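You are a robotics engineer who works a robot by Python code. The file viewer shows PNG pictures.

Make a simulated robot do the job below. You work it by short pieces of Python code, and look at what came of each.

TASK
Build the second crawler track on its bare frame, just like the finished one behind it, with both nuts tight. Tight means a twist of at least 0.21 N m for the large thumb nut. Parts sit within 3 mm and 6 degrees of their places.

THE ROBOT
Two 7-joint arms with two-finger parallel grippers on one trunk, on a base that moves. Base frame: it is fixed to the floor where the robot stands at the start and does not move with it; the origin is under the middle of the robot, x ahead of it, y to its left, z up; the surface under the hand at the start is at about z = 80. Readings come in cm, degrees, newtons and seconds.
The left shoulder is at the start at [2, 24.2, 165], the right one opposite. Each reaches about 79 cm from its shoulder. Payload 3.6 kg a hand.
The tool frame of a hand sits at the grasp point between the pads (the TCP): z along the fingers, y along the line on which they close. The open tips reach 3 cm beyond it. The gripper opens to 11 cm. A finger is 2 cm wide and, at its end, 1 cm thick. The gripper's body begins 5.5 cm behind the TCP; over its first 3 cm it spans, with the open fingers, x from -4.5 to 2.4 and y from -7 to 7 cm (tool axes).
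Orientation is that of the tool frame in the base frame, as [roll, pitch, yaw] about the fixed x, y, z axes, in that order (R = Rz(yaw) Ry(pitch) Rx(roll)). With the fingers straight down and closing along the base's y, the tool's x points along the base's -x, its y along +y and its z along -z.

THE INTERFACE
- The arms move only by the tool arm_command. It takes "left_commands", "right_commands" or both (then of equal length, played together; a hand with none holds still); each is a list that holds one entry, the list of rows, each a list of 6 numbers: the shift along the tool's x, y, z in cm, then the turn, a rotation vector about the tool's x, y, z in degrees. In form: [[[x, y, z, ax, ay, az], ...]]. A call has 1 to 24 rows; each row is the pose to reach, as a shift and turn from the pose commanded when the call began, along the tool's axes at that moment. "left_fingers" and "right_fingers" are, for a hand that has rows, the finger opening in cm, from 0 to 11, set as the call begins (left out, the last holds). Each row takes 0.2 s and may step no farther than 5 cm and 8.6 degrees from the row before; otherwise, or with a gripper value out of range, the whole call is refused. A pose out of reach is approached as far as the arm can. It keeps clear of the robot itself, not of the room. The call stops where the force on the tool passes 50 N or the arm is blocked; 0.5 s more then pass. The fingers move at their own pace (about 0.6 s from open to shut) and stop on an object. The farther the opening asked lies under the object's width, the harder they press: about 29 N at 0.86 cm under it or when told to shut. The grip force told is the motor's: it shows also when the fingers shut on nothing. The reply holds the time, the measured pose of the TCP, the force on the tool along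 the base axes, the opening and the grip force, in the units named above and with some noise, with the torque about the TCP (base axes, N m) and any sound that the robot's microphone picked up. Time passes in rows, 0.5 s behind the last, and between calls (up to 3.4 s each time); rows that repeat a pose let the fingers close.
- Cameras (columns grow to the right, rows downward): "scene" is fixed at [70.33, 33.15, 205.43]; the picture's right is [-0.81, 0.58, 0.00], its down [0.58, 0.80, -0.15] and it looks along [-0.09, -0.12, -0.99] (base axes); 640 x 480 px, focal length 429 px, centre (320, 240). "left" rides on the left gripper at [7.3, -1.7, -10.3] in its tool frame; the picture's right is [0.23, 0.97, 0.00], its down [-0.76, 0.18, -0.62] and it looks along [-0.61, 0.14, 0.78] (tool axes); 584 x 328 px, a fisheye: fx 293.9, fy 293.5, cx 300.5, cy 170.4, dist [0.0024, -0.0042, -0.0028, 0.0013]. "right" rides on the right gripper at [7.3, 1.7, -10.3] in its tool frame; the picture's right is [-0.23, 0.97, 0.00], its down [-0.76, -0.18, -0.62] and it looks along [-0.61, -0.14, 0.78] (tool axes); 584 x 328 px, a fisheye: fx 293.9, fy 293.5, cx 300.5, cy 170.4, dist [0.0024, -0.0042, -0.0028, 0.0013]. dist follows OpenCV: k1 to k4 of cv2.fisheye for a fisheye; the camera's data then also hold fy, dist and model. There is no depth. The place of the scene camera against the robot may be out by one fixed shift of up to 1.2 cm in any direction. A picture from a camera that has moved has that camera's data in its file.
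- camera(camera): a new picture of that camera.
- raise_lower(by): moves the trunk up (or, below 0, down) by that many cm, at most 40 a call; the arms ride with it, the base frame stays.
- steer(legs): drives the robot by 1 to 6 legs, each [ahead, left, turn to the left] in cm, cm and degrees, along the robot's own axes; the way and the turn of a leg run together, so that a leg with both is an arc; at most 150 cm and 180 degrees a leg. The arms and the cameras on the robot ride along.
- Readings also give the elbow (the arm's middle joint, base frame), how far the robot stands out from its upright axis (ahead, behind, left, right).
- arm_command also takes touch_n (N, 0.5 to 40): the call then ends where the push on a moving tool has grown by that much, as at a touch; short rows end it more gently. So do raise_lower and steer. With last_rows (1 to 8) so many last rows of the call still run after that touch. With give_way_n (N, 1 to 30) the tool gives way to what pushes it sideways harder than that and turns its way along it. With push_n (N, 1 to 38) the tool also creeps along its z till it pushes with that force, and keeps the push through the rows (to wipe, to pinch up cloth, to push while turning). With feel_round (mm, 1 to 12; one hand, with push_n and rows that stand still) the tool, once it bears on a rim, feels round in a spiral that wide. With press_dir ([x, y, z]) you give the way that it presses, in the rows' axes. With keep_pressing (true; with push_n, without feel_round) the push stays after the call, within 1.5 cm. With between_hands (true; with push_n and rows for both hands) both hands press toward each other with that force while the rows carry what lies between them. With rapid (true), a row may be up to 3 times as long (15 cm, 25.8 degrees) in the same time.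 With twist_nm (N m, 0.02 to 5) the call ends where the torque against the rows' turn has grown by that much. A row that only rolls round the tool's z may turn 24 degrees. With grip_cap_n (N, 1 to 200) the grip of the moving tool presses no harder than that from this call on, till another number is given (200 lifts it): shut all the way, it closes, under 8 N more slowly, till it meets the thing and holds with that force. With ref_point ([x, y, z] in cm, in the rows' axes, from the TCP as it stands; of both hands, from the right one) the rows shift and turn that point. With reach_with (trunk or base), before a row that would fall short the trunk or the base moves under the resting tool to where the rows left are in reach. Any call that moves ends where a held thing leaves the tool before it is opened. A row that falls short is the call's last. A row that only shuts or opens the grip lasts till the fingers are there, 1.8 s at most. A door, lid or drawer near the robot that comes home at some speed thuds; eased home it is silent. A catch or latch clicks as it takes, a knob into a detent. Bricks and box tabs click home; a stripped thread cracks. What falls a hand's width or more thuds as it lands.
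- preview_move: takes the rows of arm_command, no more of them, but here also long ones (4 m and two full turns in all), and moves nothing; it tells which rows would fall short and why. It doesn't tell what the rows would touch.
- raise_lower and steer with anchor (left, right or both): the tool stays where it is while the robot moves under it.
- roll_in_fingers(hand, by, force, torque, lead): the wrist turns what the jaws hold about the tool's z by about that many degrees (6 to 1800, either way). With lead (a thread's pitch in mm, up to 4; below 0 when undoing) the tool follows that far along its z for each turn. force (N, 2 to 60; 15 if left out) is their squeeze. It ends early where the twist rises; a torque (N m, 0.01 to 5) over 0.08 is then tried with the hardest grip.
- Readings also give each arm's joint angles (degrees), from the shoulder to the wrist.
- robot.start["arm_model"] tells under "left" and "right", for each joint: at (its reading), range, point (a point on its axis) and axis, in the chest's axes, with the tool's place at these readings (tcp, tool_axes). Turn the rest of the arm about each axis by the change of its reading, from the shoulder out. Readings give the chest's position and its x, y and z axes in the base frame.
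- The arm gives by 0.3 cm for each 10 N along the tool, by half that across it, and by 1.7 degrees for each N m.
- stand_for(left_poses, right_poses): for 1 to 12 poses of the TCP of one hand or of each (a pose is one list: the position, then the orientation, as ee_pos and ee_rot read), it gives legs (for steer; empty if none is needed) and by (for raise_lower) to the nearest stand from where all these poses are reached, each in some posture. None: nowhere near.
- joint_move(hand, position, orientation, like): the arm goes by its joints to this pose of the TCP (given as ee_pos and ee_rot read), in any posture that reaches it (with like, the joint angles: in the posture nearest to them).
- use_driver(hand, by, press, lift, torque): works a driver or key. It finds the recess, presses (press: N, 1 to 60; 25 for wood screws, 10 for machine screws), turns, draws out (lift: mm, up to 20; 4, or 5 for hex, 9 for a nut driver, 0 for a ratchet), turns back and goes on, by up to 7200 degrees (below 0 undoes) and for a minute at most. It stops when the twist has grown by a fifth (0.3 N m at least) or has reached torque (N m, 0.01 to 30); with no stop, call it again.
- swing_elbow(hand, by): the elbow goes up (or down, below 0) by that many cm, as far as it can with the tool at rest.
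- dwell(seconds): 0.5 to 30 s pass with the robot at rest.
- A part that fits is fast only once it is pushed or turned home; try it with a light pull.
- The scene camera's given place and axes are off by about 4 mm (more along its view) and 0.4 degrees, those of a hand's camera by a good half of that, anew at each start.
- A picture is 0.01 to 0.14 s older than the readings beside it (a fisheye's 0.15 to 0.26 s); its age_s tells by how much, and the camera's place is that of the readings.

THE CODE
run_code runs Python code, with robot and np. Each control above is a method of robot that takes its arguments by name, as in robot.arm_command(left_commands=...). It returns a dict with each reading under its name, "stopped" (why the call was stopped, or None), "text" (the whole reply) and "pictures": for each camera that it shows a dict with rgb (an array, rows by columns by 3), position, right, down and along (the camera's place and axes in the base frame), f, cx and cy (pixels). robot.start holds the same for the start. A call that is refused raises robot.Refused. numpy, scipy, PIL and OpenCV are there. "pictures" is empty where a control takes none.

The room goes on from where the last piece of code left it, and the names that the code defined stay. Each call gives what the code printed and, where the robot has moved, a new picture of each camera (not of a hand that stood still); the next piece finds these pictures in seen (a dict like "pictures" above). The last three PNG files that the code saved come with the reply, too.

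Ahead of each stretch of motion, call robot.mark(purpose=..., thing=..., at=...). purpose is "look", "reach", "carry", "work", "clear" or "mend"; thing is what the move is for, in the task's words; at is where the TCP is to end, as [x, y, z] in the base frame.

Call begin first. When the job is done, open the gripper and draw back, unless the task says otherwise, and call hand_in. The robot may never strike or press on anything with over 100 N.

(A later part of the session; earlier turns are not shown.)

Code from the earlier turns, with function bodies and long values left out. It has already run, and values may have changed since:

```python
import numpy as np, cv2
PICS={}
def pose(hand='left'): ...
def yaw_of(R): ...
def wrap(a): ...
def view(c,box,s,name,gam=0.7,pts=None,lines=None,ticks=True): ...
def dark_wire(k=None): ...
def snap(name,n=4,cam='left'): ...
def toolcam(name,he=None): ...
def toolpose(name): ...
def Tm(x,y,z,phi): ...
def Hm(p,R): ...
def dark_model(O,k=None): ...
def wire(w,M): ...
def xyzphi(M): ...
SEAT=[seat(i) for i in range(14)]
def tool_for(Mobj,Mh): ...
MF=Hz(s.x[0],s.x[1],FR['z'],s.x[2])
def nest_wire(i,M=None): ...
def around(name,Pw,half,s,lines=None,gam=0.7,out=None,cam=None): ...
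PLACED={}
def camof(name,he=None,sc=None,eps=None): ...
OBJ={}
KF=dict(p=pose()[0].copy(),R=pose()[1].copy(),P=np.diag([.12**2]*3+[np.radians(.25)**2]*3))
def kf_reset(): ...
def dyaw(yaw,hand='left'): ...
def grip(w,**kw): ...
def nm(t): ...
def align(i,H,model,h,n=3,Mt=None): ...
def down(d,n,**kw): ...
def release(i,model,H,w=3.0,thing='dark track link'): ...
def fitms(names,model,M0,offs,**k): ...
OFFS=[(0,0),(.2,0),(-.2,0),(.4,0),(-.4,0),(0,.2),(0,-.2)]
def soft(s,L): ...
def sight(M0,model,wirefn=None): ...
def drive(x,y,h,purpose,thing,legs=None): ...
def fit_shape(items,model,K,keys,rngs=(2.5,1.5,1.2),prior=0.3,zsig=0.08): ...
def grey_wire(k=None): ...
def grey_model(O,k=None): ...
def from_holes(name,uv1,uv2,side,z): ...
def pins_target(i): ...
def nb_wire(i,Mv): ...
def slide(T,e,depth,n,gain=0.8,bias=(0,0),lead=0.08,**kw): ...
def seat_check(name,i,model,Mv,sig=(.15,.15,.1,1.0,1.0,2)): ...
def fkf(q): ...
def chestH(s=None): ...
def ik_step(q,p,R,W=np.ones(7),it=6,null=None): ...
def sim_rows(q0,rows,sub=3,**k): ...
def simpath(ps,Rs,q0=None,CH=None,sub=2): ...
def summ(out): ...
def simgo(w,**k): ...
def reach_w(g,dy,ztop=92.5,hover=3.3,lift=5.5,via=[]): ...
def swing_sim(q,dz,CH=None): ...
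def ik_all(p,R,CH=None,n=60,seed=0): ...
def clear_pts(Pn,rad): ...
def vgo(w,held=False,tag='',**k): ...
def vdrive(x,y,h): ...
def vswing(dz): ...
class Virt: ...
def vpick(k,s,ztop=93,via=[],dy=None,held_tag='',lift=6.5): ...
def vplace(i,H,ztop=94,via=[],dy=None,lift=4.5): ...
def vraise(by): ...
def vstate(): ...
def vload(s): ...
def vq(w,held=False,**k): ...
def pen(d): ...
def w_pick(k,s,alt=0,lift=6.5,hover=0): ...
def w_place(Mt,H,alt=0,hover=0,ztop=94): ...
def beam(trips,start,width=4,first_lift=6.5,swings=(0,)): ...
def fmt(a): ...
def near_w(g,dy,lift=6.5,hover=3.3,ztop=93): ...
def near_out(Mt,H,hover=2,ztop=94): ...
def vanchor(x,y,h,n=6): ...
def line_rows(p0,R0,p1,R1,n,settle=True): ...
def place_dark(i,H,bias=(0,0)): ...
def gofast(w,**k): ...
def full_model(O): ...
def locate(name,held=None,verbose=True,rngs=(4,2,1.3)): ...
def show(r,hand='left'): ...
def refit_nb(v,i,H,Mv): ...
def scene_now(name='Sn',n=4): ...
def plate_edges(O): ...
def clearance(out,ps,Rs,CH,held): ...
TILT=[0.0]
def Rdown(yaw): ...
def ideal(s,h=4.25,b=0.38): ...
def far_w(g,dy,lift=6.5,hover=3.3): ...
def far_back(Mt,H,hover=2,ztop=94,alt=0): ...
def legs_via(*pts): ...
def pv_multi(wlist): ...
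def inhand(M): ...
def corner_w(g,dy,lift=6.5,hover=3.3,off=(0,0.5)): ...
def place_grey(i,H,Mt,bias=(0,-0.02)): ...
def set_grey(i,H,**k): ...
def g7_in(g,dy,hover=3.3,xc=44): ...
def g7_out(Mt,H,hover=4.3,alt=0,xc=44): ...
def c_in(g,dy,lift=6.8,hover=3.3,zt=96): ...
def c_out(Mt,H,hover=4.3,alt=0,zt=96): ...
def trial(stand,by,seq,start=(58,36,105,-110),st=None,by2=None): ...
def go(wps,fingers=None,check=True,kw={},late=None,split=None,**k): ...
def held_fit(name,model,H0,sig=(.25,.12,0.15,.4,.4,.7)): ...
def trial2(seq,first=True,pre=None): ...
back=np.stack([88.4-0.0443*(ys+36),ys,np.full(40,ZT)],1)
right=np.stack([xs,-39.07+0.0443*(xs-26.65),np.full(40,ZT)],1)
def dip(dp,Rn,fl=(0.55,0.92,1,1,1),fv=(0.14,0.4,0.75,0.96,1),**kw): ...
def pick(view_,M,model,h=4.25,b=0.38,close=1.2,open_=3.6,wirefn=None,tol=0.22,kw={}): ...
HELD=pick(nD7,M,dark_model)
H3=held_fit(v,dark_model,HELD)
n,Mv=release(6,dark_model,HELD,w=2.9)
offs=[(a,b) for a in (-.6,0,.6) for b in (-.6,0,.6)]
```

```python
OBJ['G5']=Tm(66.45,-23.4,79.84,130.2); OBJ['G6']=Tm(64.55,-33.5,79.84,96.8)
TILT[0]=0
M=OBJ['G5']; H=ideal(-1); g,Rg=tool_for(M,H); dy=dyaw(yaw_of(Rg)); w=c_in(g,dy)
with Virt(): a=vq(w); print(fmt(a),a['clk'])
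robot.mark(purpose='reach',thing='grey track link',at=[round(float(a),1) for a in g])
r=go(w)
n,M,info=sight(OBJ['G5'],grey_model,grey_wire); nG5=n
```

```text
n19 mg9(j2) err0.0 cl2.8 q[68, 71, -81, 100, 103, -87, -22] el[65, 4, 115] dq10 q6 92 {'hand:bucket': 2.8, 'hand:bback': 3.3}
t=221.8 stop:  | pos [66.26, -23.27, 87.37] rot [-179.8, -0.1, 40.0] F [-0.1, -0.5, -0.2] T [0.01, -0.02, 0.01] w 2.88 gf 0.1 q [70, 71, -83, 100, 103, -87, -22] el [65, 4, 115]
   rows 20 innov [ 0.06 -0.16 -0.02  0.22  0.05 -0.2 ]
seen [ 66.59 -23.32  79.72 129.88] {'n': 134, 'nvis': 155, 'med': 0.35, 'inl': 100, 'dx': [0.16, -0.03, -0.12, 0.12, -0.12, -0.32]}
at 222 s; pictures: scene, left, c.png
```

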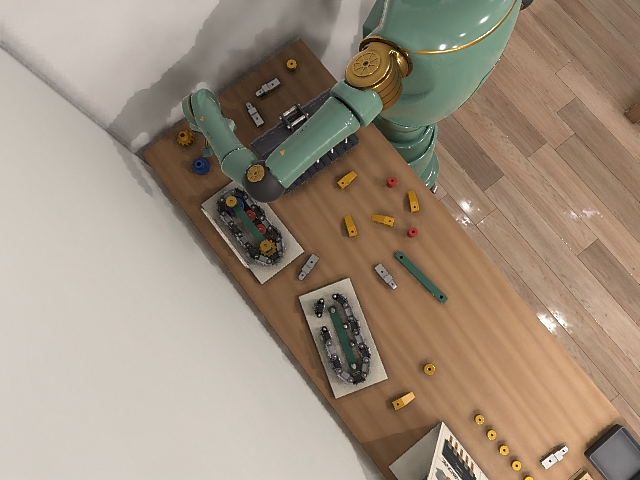

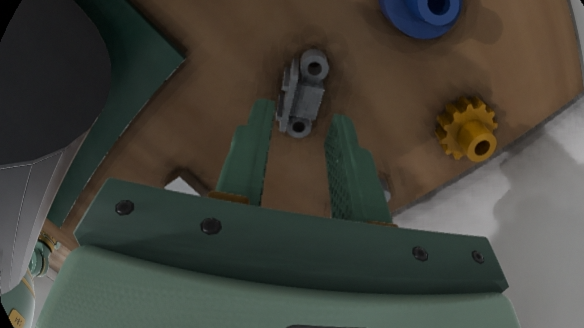

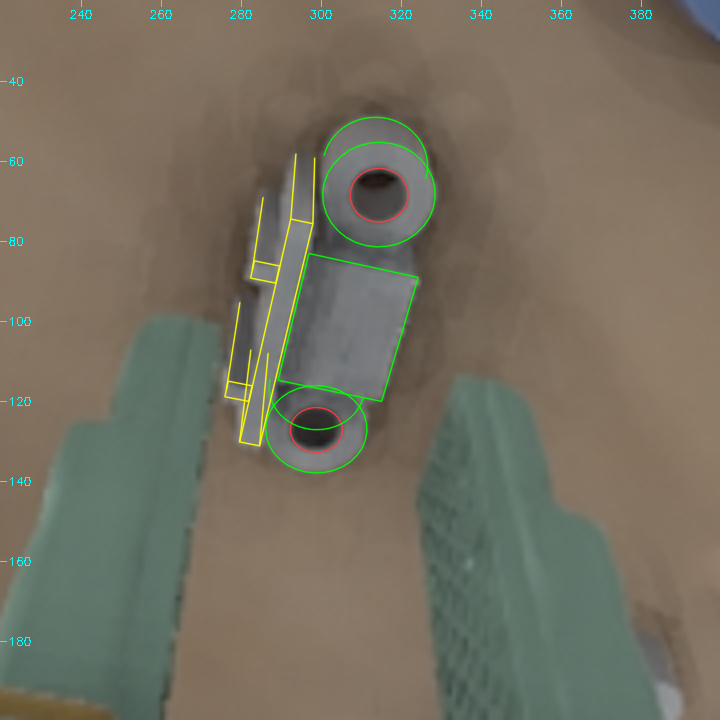

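```python
M[2,3]=79.8
HELD=pick(n,M,grey_model,wirefn=grey_wire); hG5=[k for k in PICS][-1]
w,pt=c_out(MF@SEAT[7],HELD,hover=4.3); print(np.round(w,1))
with Virt(): a=vq(w,held=True); print(fmt(a),a['clk'])
```

```text
t=222.9 stop:  | pos [66.15, -22.96, 84.22] rot [-179.7, -0.1, 40.0] F [0.2, 0.6, -0.4] T [0.01, 0.0, -0.03] w 3.59 gf 0.0 q [66, 69, -84, 97, 100, -82, -24] el [64, 4, 114]
before closing [0.11 0.48 4.67] [-0.1 -0.  -0.1] 126 0.31 98
t=223.5 stop:  | pos [66.16, -22.96, 84.2] rot [-179.7, -0.1, 40.0] F [0.0, 0.8, 1.1] T [0.03, 0.03, -0.01] w 2.27 gf 29.0 q [66, 69, -84, 97, 100, -82, -24] el [64, 4, 114]
held (array([0.05, 0.41, 4.44]), array([ 0.4, -0.2,  0.2])) {'n': 107, 'nvis': 140, 'med': 0.3, 'inl': 88, 'dx': [0.14, -0.03, 0.23, 0.39, 0.17, -0.23]}
HELD (array([0.05, 0.41, 4.44]), array([0., 0., 0.]))
[[ 66.3 -23.   87.6   0. ]
 [ 67.2 -20.   93.    0. ]
 [ 70.  -10.   96.   22.5]
 [ 69.5  15.   96.   93.8]
 [ 67.5  29.   94.5 125. ]
 [ 67.5  32.   91.8 125. ]
 [ 67.5  32.   89.8 125. ]]
n21 mg6(j2) err0.0 cl3.1 q[83, 139, -118, 88, 122, -63, 6] el[44, 31, 125] dq7 q6 93 {'hand:bucket': 3.1, 'hand:model': 3.1, 'hand:bback': 3.2}
at 224 s; pictures: scene, left, a.png
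```

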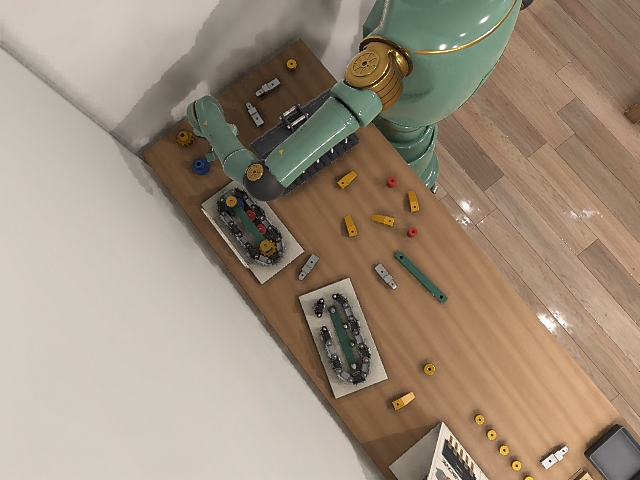

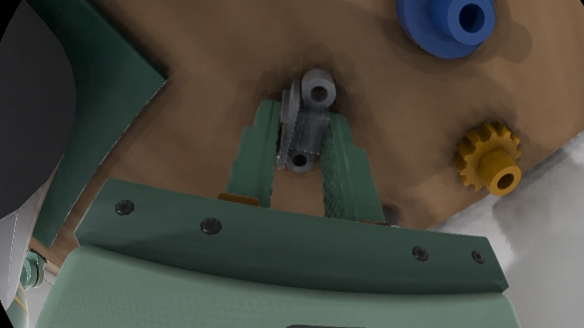

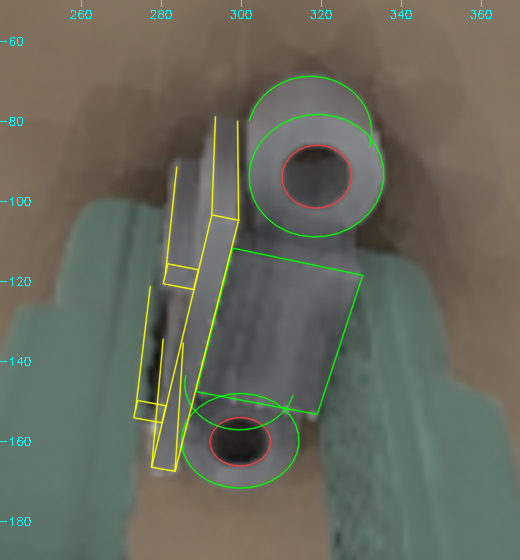

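```python
robot.mark(purpose='carry',thing='grey track link',at=[round(float(a),1) for a in pt])
r=go(w)
v=nm('p'); snap(v,6); H3=held_fit(v,grey_model,HELD); Mv=locate(v,(HELD,grey_model))
view(camof(v),(220,20,400,200),4,'b.png',gam=0.55,lines=nb_wire(7,Mv))
```

```text
t=228.2 stop:  | pos [67.52, 32.04, 89.84] rot [179.8, -0.1, 164.9] F [0.4, -1.6, -0.5] T [0.04, -0.02, 0.0] w 2.27 gf 29.1 q [83, 139, -118, 88, 121, -63, 6] el [44, 31, 125]
   rows 22 innov [-0.02  0.09  0.06  0.22  0.04 -0.13]
held (array([0.1 , 0.41, 4.37]), array([0.2, 0.2, 0.2])) {'n': 114, 'nvis': 139, 'med': 0.25, 'inl': 99, 'dx': [-0.15, -0.0, 0.07, 0.17, -0.16, -0.17]}
frame 62 55 [-0.01, 0.02, -0.04] | with links 477 337 0.35 [-0.02, -0.01, -0.02]
at 228 s; pictures: scene, left, b.png
```

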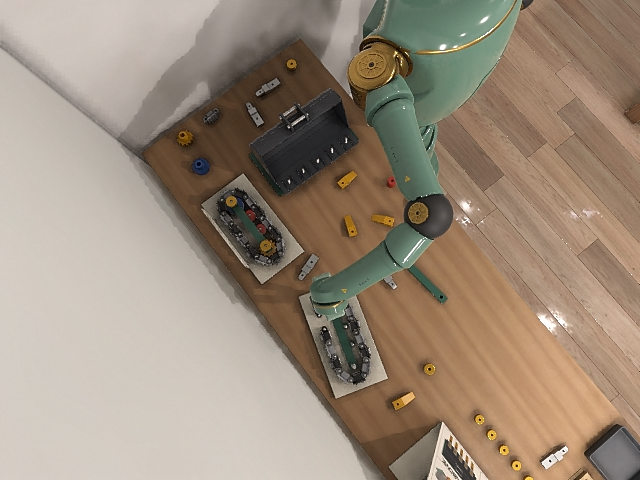

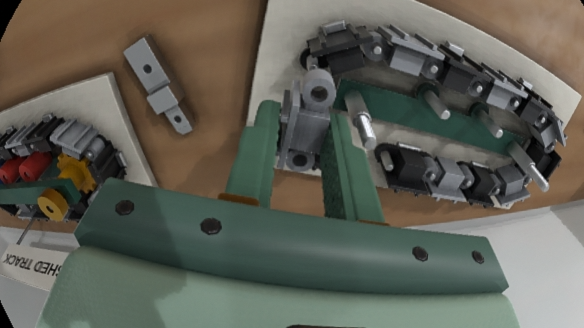

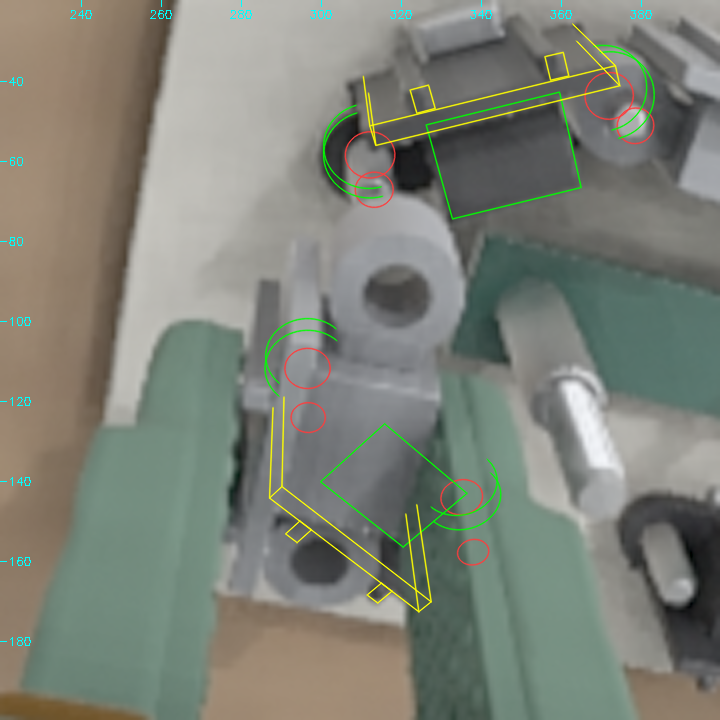

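```python
HELD[:3,3]=0.3*HELD[:3,3]+0.7*H3[:3,3]; vM7=v
v,Mv,T,e,Mt=set_grey(7,HELD)
```

```text
nb 6 {'n': 5, 'nvis': 5, 'med': 0.1, 'inl': 4, 'dx': [0.01, 0.02, 0.0, -0.04, 0.02, -0.1]}
nb 8 {'n': 81, 'nvis': 92, 'med': 0.52, 'inl': 51, 'dx': [-0.03, -0.0, 0.0, 0.2, -0.06, 2.16]}
pins [[-1.99, 0.07], [1.98, -0.05]] apart 3.97
frame 60 56 [-0.01, 0.02, -0.04] | with links 491 350 0.35 [-0.01, -0.01, -0.02]
err (array([ 0.07, -0.14,  4.49]), array([-0. , -0. ,  1.8]))
t=229.4 stop:  | pos [67.75, 31.82, 88.18] rot [179.8, -0.1, 164.1] F [0.1, 0.3, -0.7] T [0.01, 0.01, 0.0] w 2.27 gf 28.5 q [85, 138, -120, 87, 120, -62, 5] el [44, 31, 124]
frame 53 47 [0.04, 0.06, -0.03] | with links 474 336 0.36 [-0.01, -0.01, -0.03]
err (array([-0.19,  0.06,  2.79]), array([-0. , -0. ,  0.9]))
t=230.0 stop:  | pos [67.48, 31.8, 88.08] rot [179.9, -0.3, 163.7] F [-0.3, -0.2, -0.9] T [-0.01, 0.0, 0.01] w 2.27 gf 29.1 q [85, 138, -121, 87, 120, -62, 5] el [44, 31, 124]
frame 54 42 [-0.06, 0.15, -0.0] | with links 477 336 0.39 [-0.01, -0.01, -0.0]
err (array([-0.12,  0.02,  2.68]), array([-0. , -0.1,  0.4]))
t=232.7 stop: stopped in row 11 (left hand): the force on the tool changed | pos [67.54, 31.77, 85.56] rot [179.9, -0.2, 163.4] F [0.2, 0.9, 2.0] T [-0.03, -0.01, -0.02] w 2.27 gf 29.1 q [89, 136, -125, 85, 118, -59, 3] el [45, 31, 122]
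frame 45 30 [0.06, 0.07, 0.07] | with links 359 250 0.36 [-0.01, -0.0, 0.02]
err (array([-0.01,  0.14,  0.02]), array([-0., -0., -0.]))
at 233 s; pictures: scene, left, b.png
```

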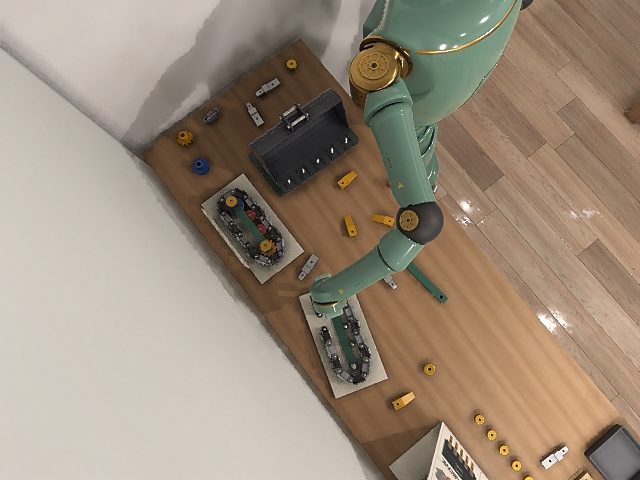

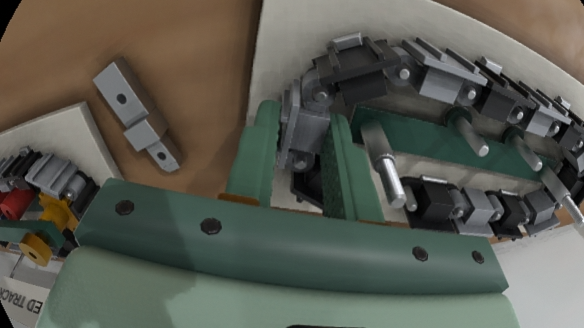

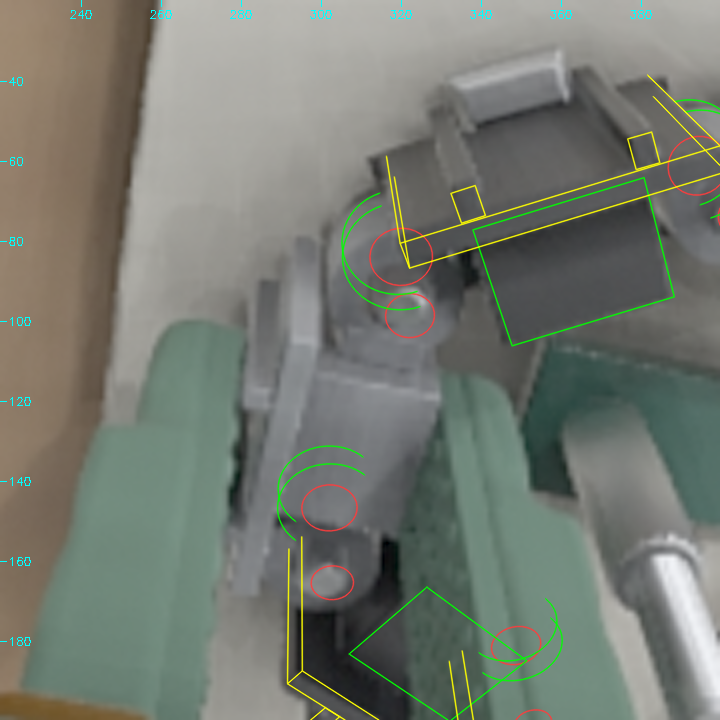

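```python
n,Mv=release(7,grey_model,HELD,w=2.9,thing='grey track link')
M=OBJ['G6']; H=ideal(1,4.3,0.38+0.8); g,Rg=tool_for(M,H); dy=dyaw(yaw_of(Rg)); p=KF['p']
w=[[p[0],p[1],p[2]+3,0],[p[0],p[1],p[2]+6.8,0],[69.5,p[1]-12,96,dy*.15],[70,-10,96,dy*.7],[66.5,-28,92.5,dy],[g[0],g[1]+0.8,g[2]+4.8,dy],[g[0],g[1]+0.6,g[2]+3.3,dy]]
with Virt():
    a=vq(w); print(fmt(a),a['clk']); a=vq([[*g,0]]); print(fmt(a),a['clk'])
    w2,pt=c_out(MF@SEAT[5],ideal(1),hover=0); a=vq(w2,held=True); print(fmt(a),a['clk'])
print(g,dy)
```

```text
t=233.3 stop:  | pos [67.44, 31.97, 85.4] rot [179.9, -0.2, 163.4] F [0.0, -0.3, -0.3] T [-0.01, 0.0, -0.02] w 2.91 gf 0.0 q [89, 136, -125, 84, 118, -59, 3] el [45, 31, 122]
seat 7 [-0.04  0.15  0.04] [ 0.9 -0.1 -1.9] 95 0.26 89
n20 mg7(j2) err0.0 cl2.0 q[54, 51, -53, 88, 100, -109, 132] el[62, -3, 108] dq10 q6 112 {'arm:wallR': 3.0, 'hand:wallR': 2.0}
n2 mg42(j7) err0.0 cl1.4 q[52, 48, -53, 83, 95, -105, 128] el[61, -4, 106] dq3 q6 107 {'arm:wallR': 2.4, 'hand:wallR': 1.4}
n23 mg13(j2) err0.0 cl1.5 q[101, 127, -129, 58, 128, -69, -98] el[49, 29, 118] dq17 q6 114 {'arm:wallR': 2.4, 'hand:model': 3.3, 'hand:bback': 3.9, 'hand:wallR': 1.5}
[ 64.41028332 -32.3283007   84.14      ] 23.36141030123588
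at 233 s; pictures: scene, left
```

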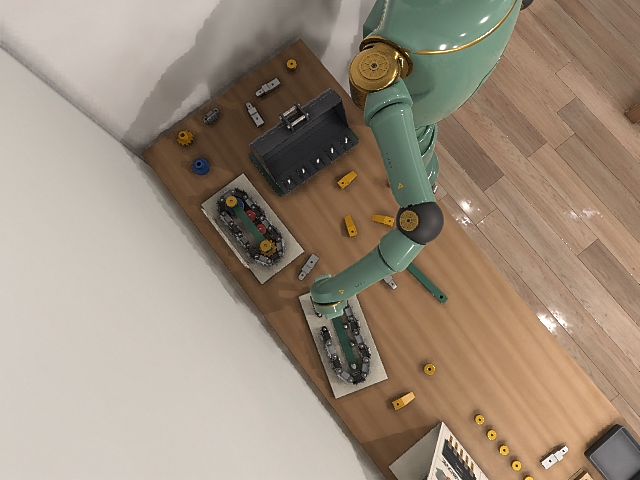

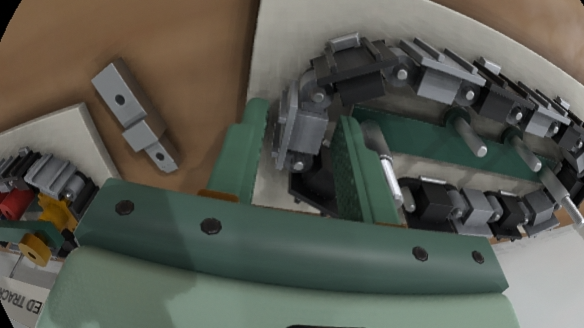

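```python
robot.mark(purpose='reach',thing='grey track link',at=[round(float(a),1) for a in g])
r=go(w)
n=nm('c'); snap(n); M,info=fitms(n,grey_model,OBJ['G6'],[(0,0),(.4,0),(-.4,0),(0,.4),(0,-.4)],sig=(1,1,0.08,.2,.2,8),rngs=(5,3,2,1.5)); print(xyzphi(M),info); nG6=n
view(camof(n),(0,0,584,328),2,'a.png',gam=0.7,lines=[back,right]+wire(grey_wire(),M))
```

```text
t=237.7 stop:  | pos [64.28, -31.87, 87.33] rot [179.9, 0.0, -173.3] F [-0.4, 1.0, -0.1] T [-0.01, 0.0, 0.02] w 2.91 gf 0.0 q [57, 52, -58, 88, 100, -106, 132] el [63, -3, 109]
   rows 21 innov [-0.13 -0.14 -0.11  0.1   0.01 -0.1 ]
[ 64.2  -33.67  79.75  97.22] {'n': 96, 'nvis': 122, 'med': 0.34, 'inl': 76, 'dx': [0.04, -0.13, -0.09, 0.01, -0.02, 0.42]}
at 238 s; pictures: scene, left, a.png
```

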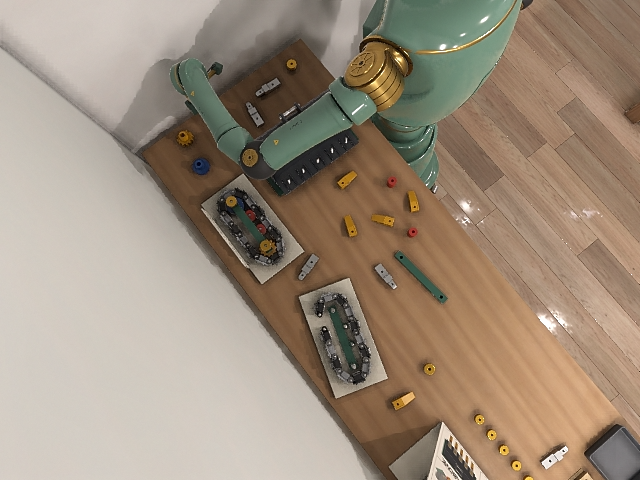

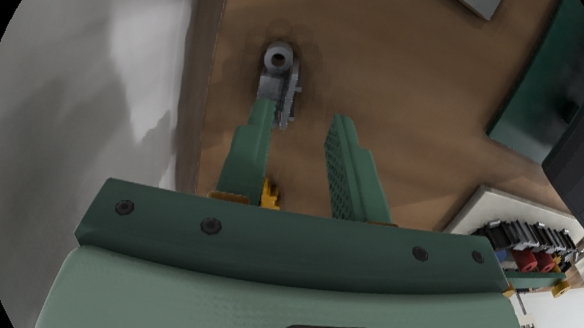

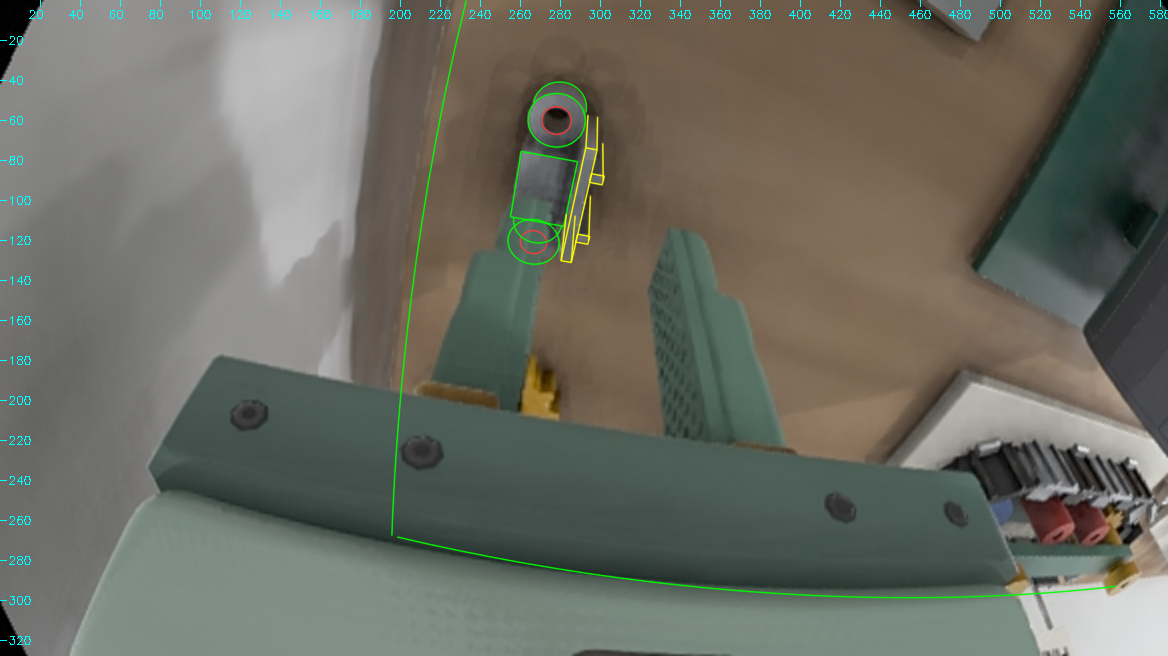

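```python
M[2,3]=79.8
p0,R0=toolpose(n); H=ideal(1,4.3,1.1); Mu=Tm(*M[:3,3],xyzphi(M)[3]); p1,R1=tool_for(Mu,H); dy=wrap(yaw_of(R1)-yaw_of(R0))
r=dip(p1-(p0+0.45*(KF['p']-p0)),Rdown(yaw_of(KF['R'])+dy),fl=(0.45,0.85,1,1,1,1),fv=(0.08,0.24,0.5,0.8,0.97,1),left_fingers=4.8,touch_n=6)
n=nm('g'); snap(n); Ht=Hm(*toolpose(n)); M2,info=fitms(n,grey_model,Mu,OFFS,sig=(.3,.3,0.12,.2,.2,3),rngs=(3,2,1.2)); H2=np.linalg.inv(Ht)@M2; print(inhand(H2),info)
```

```text
t=239.7 stop:  | pos [64.1, -32.47, 84.21] rot [180.0, 0.2, -172.9] F [0.2, -0.1, 0.2] T [0.0, 0.01, 0.01] w 4.8 gf 0.1 q [55, 49, -59, 84, 96, -102, 129] el [62, -4, 107]
(array([-0.07, -1.06,  4.36]), array([-0. ,  0.3,  0.5])) {'n': 125, 'nvis': 153, 'med': 0.27, 'inl': 114, 'dx': [0.14, 0.16, -0.02, 0.02, 0.1, -0.52]}
at 240 s; pictures: scene, left
```

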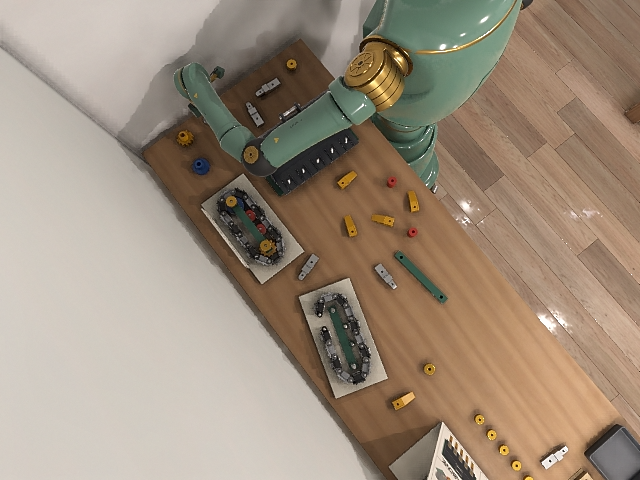

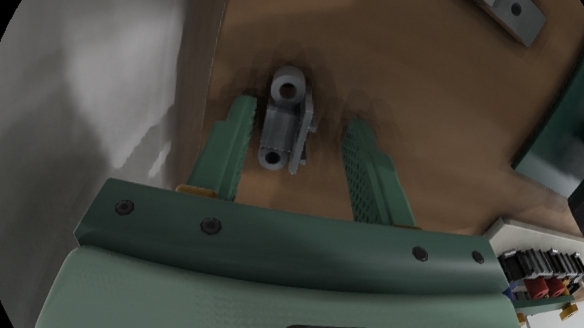

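```python
r=grip(1.2); n=nm('h'); snap(n,6)
H0=ideal(1); H0[0,3]=H2[0,3]; H0[2,3]=H2[2,3]
H3=held_fit(n,grey_model,H0); H0[:3,3]=H3[:3,3]; HELD=H0
view(toolcam(n),(240,50,370,190),4,'a.png',gam=0.55,lines=wire(grey_wire(),H3))
w,pt=c_out(MF@SEAT[5],HELD,hover=4.3); w[0][1]+=0.5; w[-3][0]+=0.0; print(np.round(w,1))
with Virt(): a=vq(w,held=True); print(fmt(a),a['clk'])
```

```text
t=240.2 stop:  | pos [64.03, -32.6, 84.22] rot [180.0, 0.2, -172.9] F [1.0, -0.8, 0.0] T [0.02, 0.02, 0.02] w 2.31 gf 29.1 q [55, 49, -59, 84, 96, -102, 129] el [62, -4, 107]
held (array([-0.13, -0.37,  4.33]), array([-0. ,  0.2,  0.1])) {'n': 99, 'nvis': 134, 'med': 0.26, 'inl': 87, 'dx': [-0.14, 0.01, 0.04, 0.03, 0.21, -0.06]}
[[  64.1  -32.    87.7    0. ]
 [  65.6  -29.5   93.     0. ]
 [  70.   -10.    96.   -20.2]
 [  69.5   15.    96.   -84.1]
 [  73.3   33.6   94.5 -112.2]
 [  73.3   36.6   91.7 -112.2]
 [  73.3   36.6   89.7 -112.2]]
n23 mg12(j2) err0.0 cl1.4 q[95, 131, -118, 63, 127, -76, -93] el[48, 29, 120] dq16 q6 110 {'arm:wallR': 2.4, 'hand:model': 3.4, 'hand:bback': 3.9, 'hand:wallR': 1.4}
at 240 s; pictures: scene, left, a.png
```

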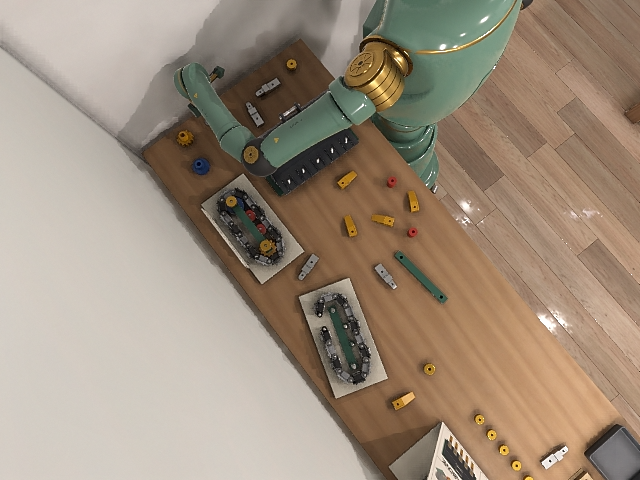

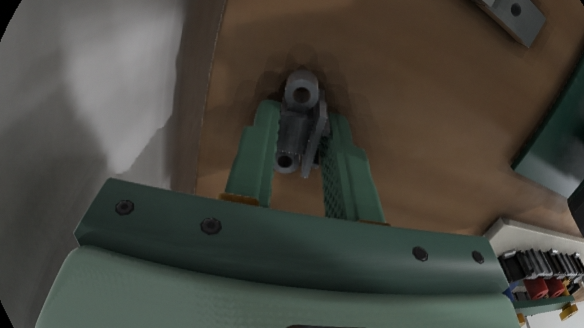

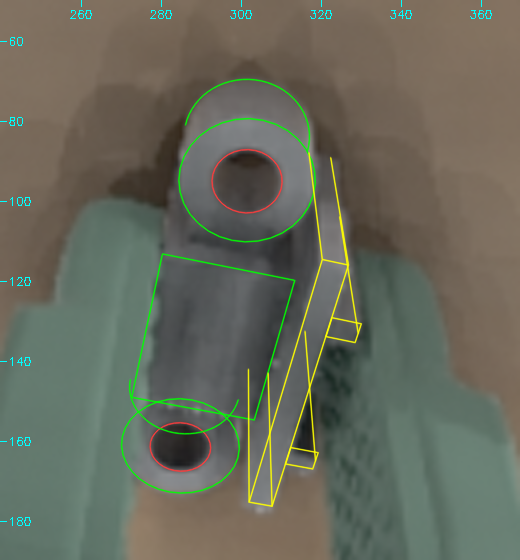

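```python
robot.mark(purpose='carry',thing='grey track link',at=[round(float(a),1) for a in pt])
r=go(w)
v=nm('p'); snap(v,6); H3=held_fit(v,grey_model,HELD); Mv=locate(v,(HELD,grey_model))
view(camof(v),(220,20,400,200),4,'b.png',gam=0.55,lines=nb_wire(5,Mv))
```

```text
t=245.2 stop:  | pos [73.19, 36.68, 89.47] rot [-179.9, 0.2, 75.0] F [0.3, -0.3, -0.3] T [0.0, -0.02, -0.02] w 2.31 gf 28.5 q [97, 131, -118, 62, 126, -77, -93] el [47, 29, 120]
   rows 24 innov [-0.07  0.05 -0.2  -0.17  0.15 -0.03]
held (array([-0.12, -0.38,  4.33]), array([-0.1,  0.2,  0.1])) {'n': 92, 'nvis': 134, 'med': 0.23, 'inl': 84, 'dx': [0.19, -0.01, 0.0, 0.15, 0.21, -0.11]}
frame 37 31 [0.14, -0.0, -0.29] | with links 192 145 0.37 [-0.09, 0.0, -0.05]
at 245 s; pictures: scene, left, b.png
```

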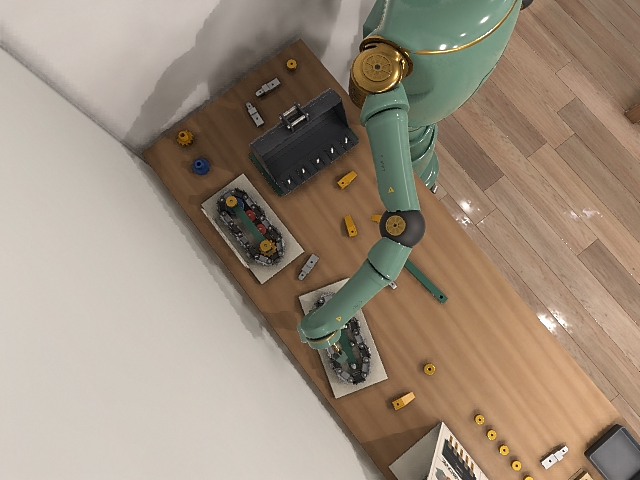

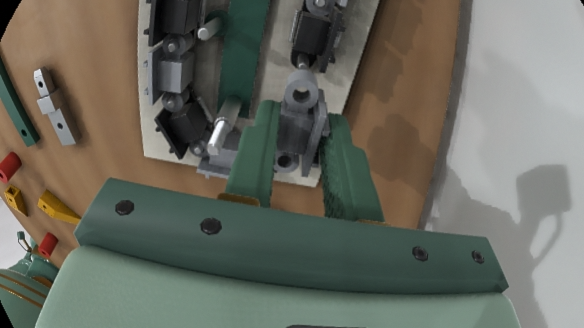

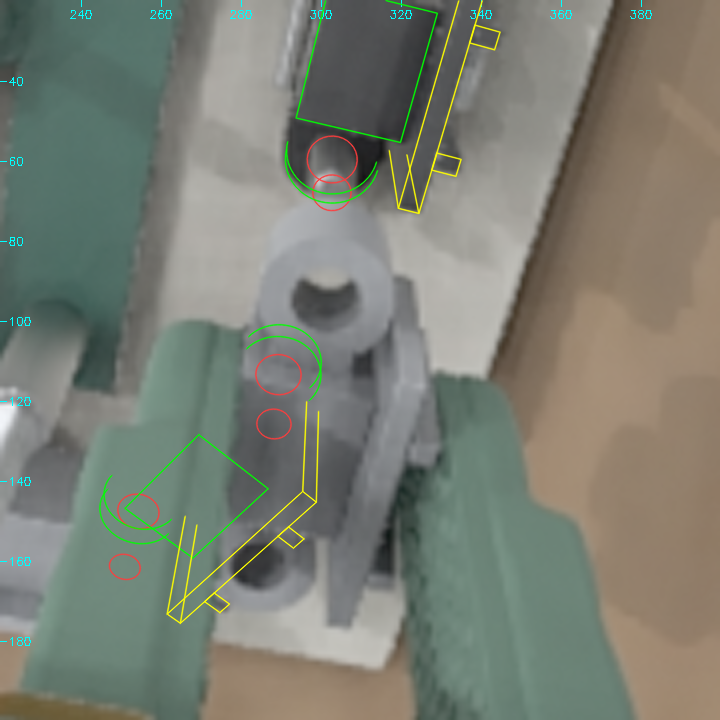

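```python
v,Mv,T,e,Mt=set_grey(5,HELD)
```

```text
nb 4 {'n': 65, 'nvis': 97, 'med': 0.41, 'inl': 49, 'dx': [-0.07, -0.01, 0.01, -0.0, -0.05, 0.02]}
nb 6 {'n': 1, 'nvis': 1, 'med': 0.34, 'inl': 1, 'dx': [-0.0, 0.03, 0.01, -0.06, -0.01, 0.15]}
pins [[-2.08, 0.02], [2.09, 0.02]] apart 4.17
frame 37 31 [0.14, -0.0, -0.29] | with links 190 152 0.36 [-0.1, -0.0, -0.05]
err (array([ 0.01, -0.06,  4.44]), array([-0.1, -0.4,  0.1]))
t=246.3 stop:  | pos [73.17, 36.65, 87.97] rot [180.0, 0.2, 75.0] F [0.4, -0.5, -0.8] T [-0.01, -0.01, 0.0] w 2.31 gf 29.1 q [100, 130, -121, 61, 125, -76, -94] el [48, 29, 119]
frame 33 32 [0.05, 0.07, -0.08] | with links 189 155 0.27 [-0.06, 0.0, -0.0]
err (array([ 0.02, -0.  ,  2.66]), array([ 0. , -0.3,  0.1]))
t=248.0 stop: stopped in row 6 (left hand): the force on the tool changed  | pos [73.33, 36.67, 87.14] rot [180.0, 0.1, 75.1] F [0.0, 0.9, -1.1] T [0.03, 0.01, 0.0] w 2.3 gf 29.3 q [101, 130, -122, 60, 125, -75, -95] el [48, 29, 118]
frame 26 25 [0.04, 0.12, 0.01] | with links 193 144 0.34 [0.01, -0.0, 0.0]
err (array([0.01, 0.13, 1.8 ]), array([ 0. , -0.2,  0.2]))
at 248 s; pictures: scene, left, b.png
```

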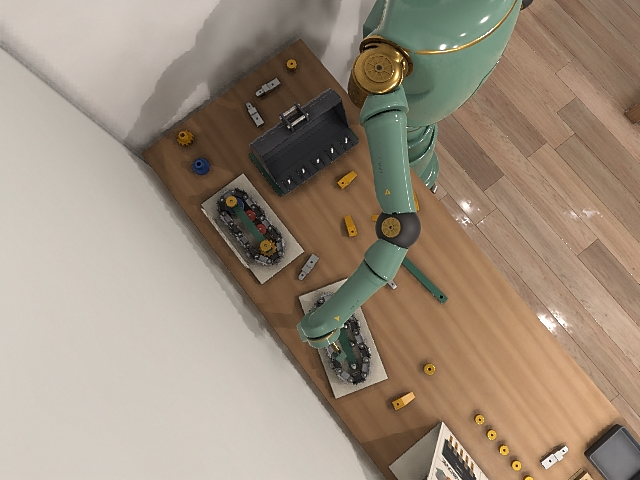

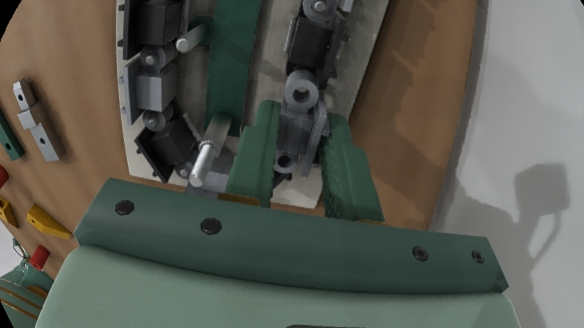

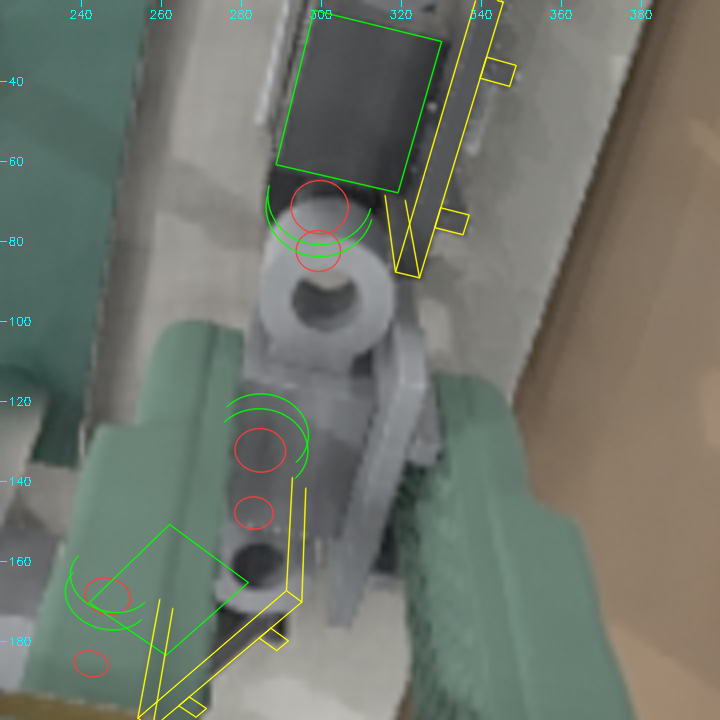

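```python
print(KF['p'],pose()[0])
r=slide(T,e,e[0][2]+0.2,7,gain=0.9,lead=-0.03,touch_n=8,bias=(0,-0.0))
v,Mv,T,e=align(5,HELD,grey_model,0,Mt=Mt)
view(camof(v),(220,20,400,200),4,'b.png',gam=0.55,lines=nb_wire(5,Mv))
```

```text
[73.25896444 36.65430428 87.1389636 ] [73.33 36.67 87.14]
t=249.9 stop:  | pos [73.31, 36.86, 85.47] rot [180.0, 0.1, 75.1] F [1.2, -0.9, 5.7] T [0.01, 0.07, 0.03] w 2.3 gf 29.3 q [105, 129, -126, 56, 124, -74, -96] el [48, 29, 117]
frame 28 28 [-0.0, 0.09, 0.07] | with links 178 130 0.31 [0.02, 0.0, 0.01]
err (array([-0.13,  0.02,  0.01]), array([ 0. , -0.1,  0.1]))
at 250 s; pictures: scene, left, b.png
```

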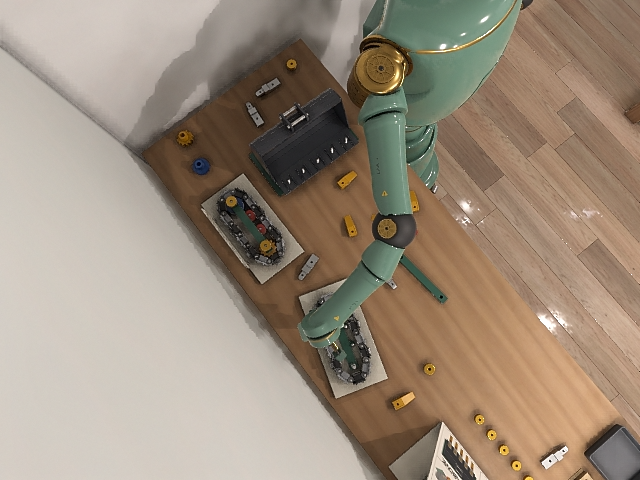

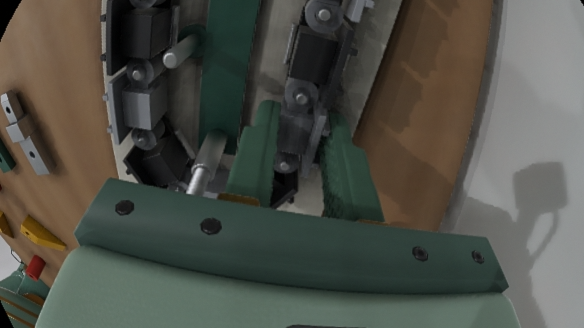

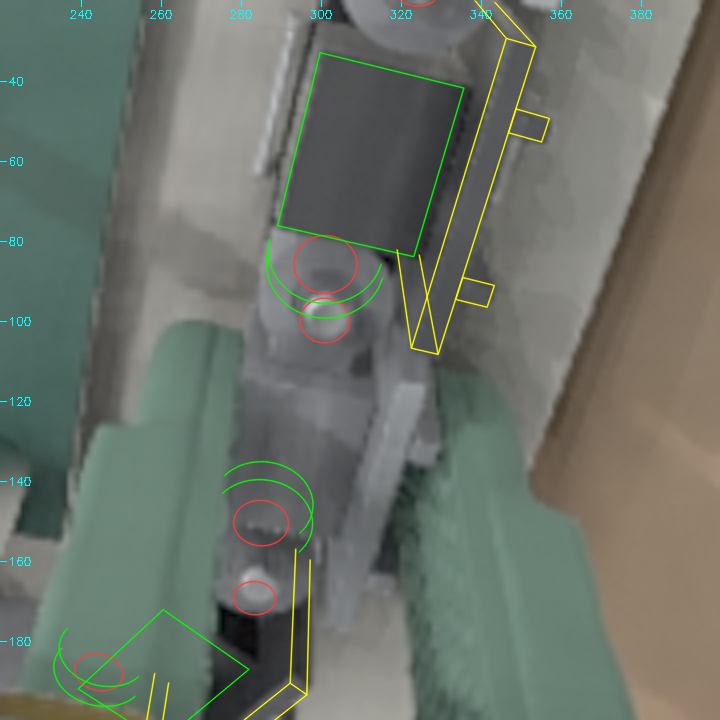

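```python
n,Mv=release(5,grey_model,HELD,w=2.9,thing='grey track link')
print(nG5,hG5,vM7)
view(camof('c86'),(150,45,250,140),8,'a.png',gam=0.6)
view(camof(hG5),(390,0,530,200),5,'b.png',gam=0.6)
view(camof(vM7),(0,110,140,260),6,'c.png',gam=0.6)
```

```text
t=250.9 stop:  | pos [73.34, 36.86, 85.44] rot [180.0, 0.1, 75.1] F [-0.3, -0.9, 0.4] T [0.01, 0.01, -0.01] w 2.86 gf 0.0 q [105, 129, -126, 56, 124, -74, -96] el [48, 29, 117]
seat 5 [-0.16  0.02  0.09] [-0.5 -0.  -0.2] 101 0.31 81
c94 h96 p97
at 251 s; pictures: scene, left, a.png, b.png, c.png
```

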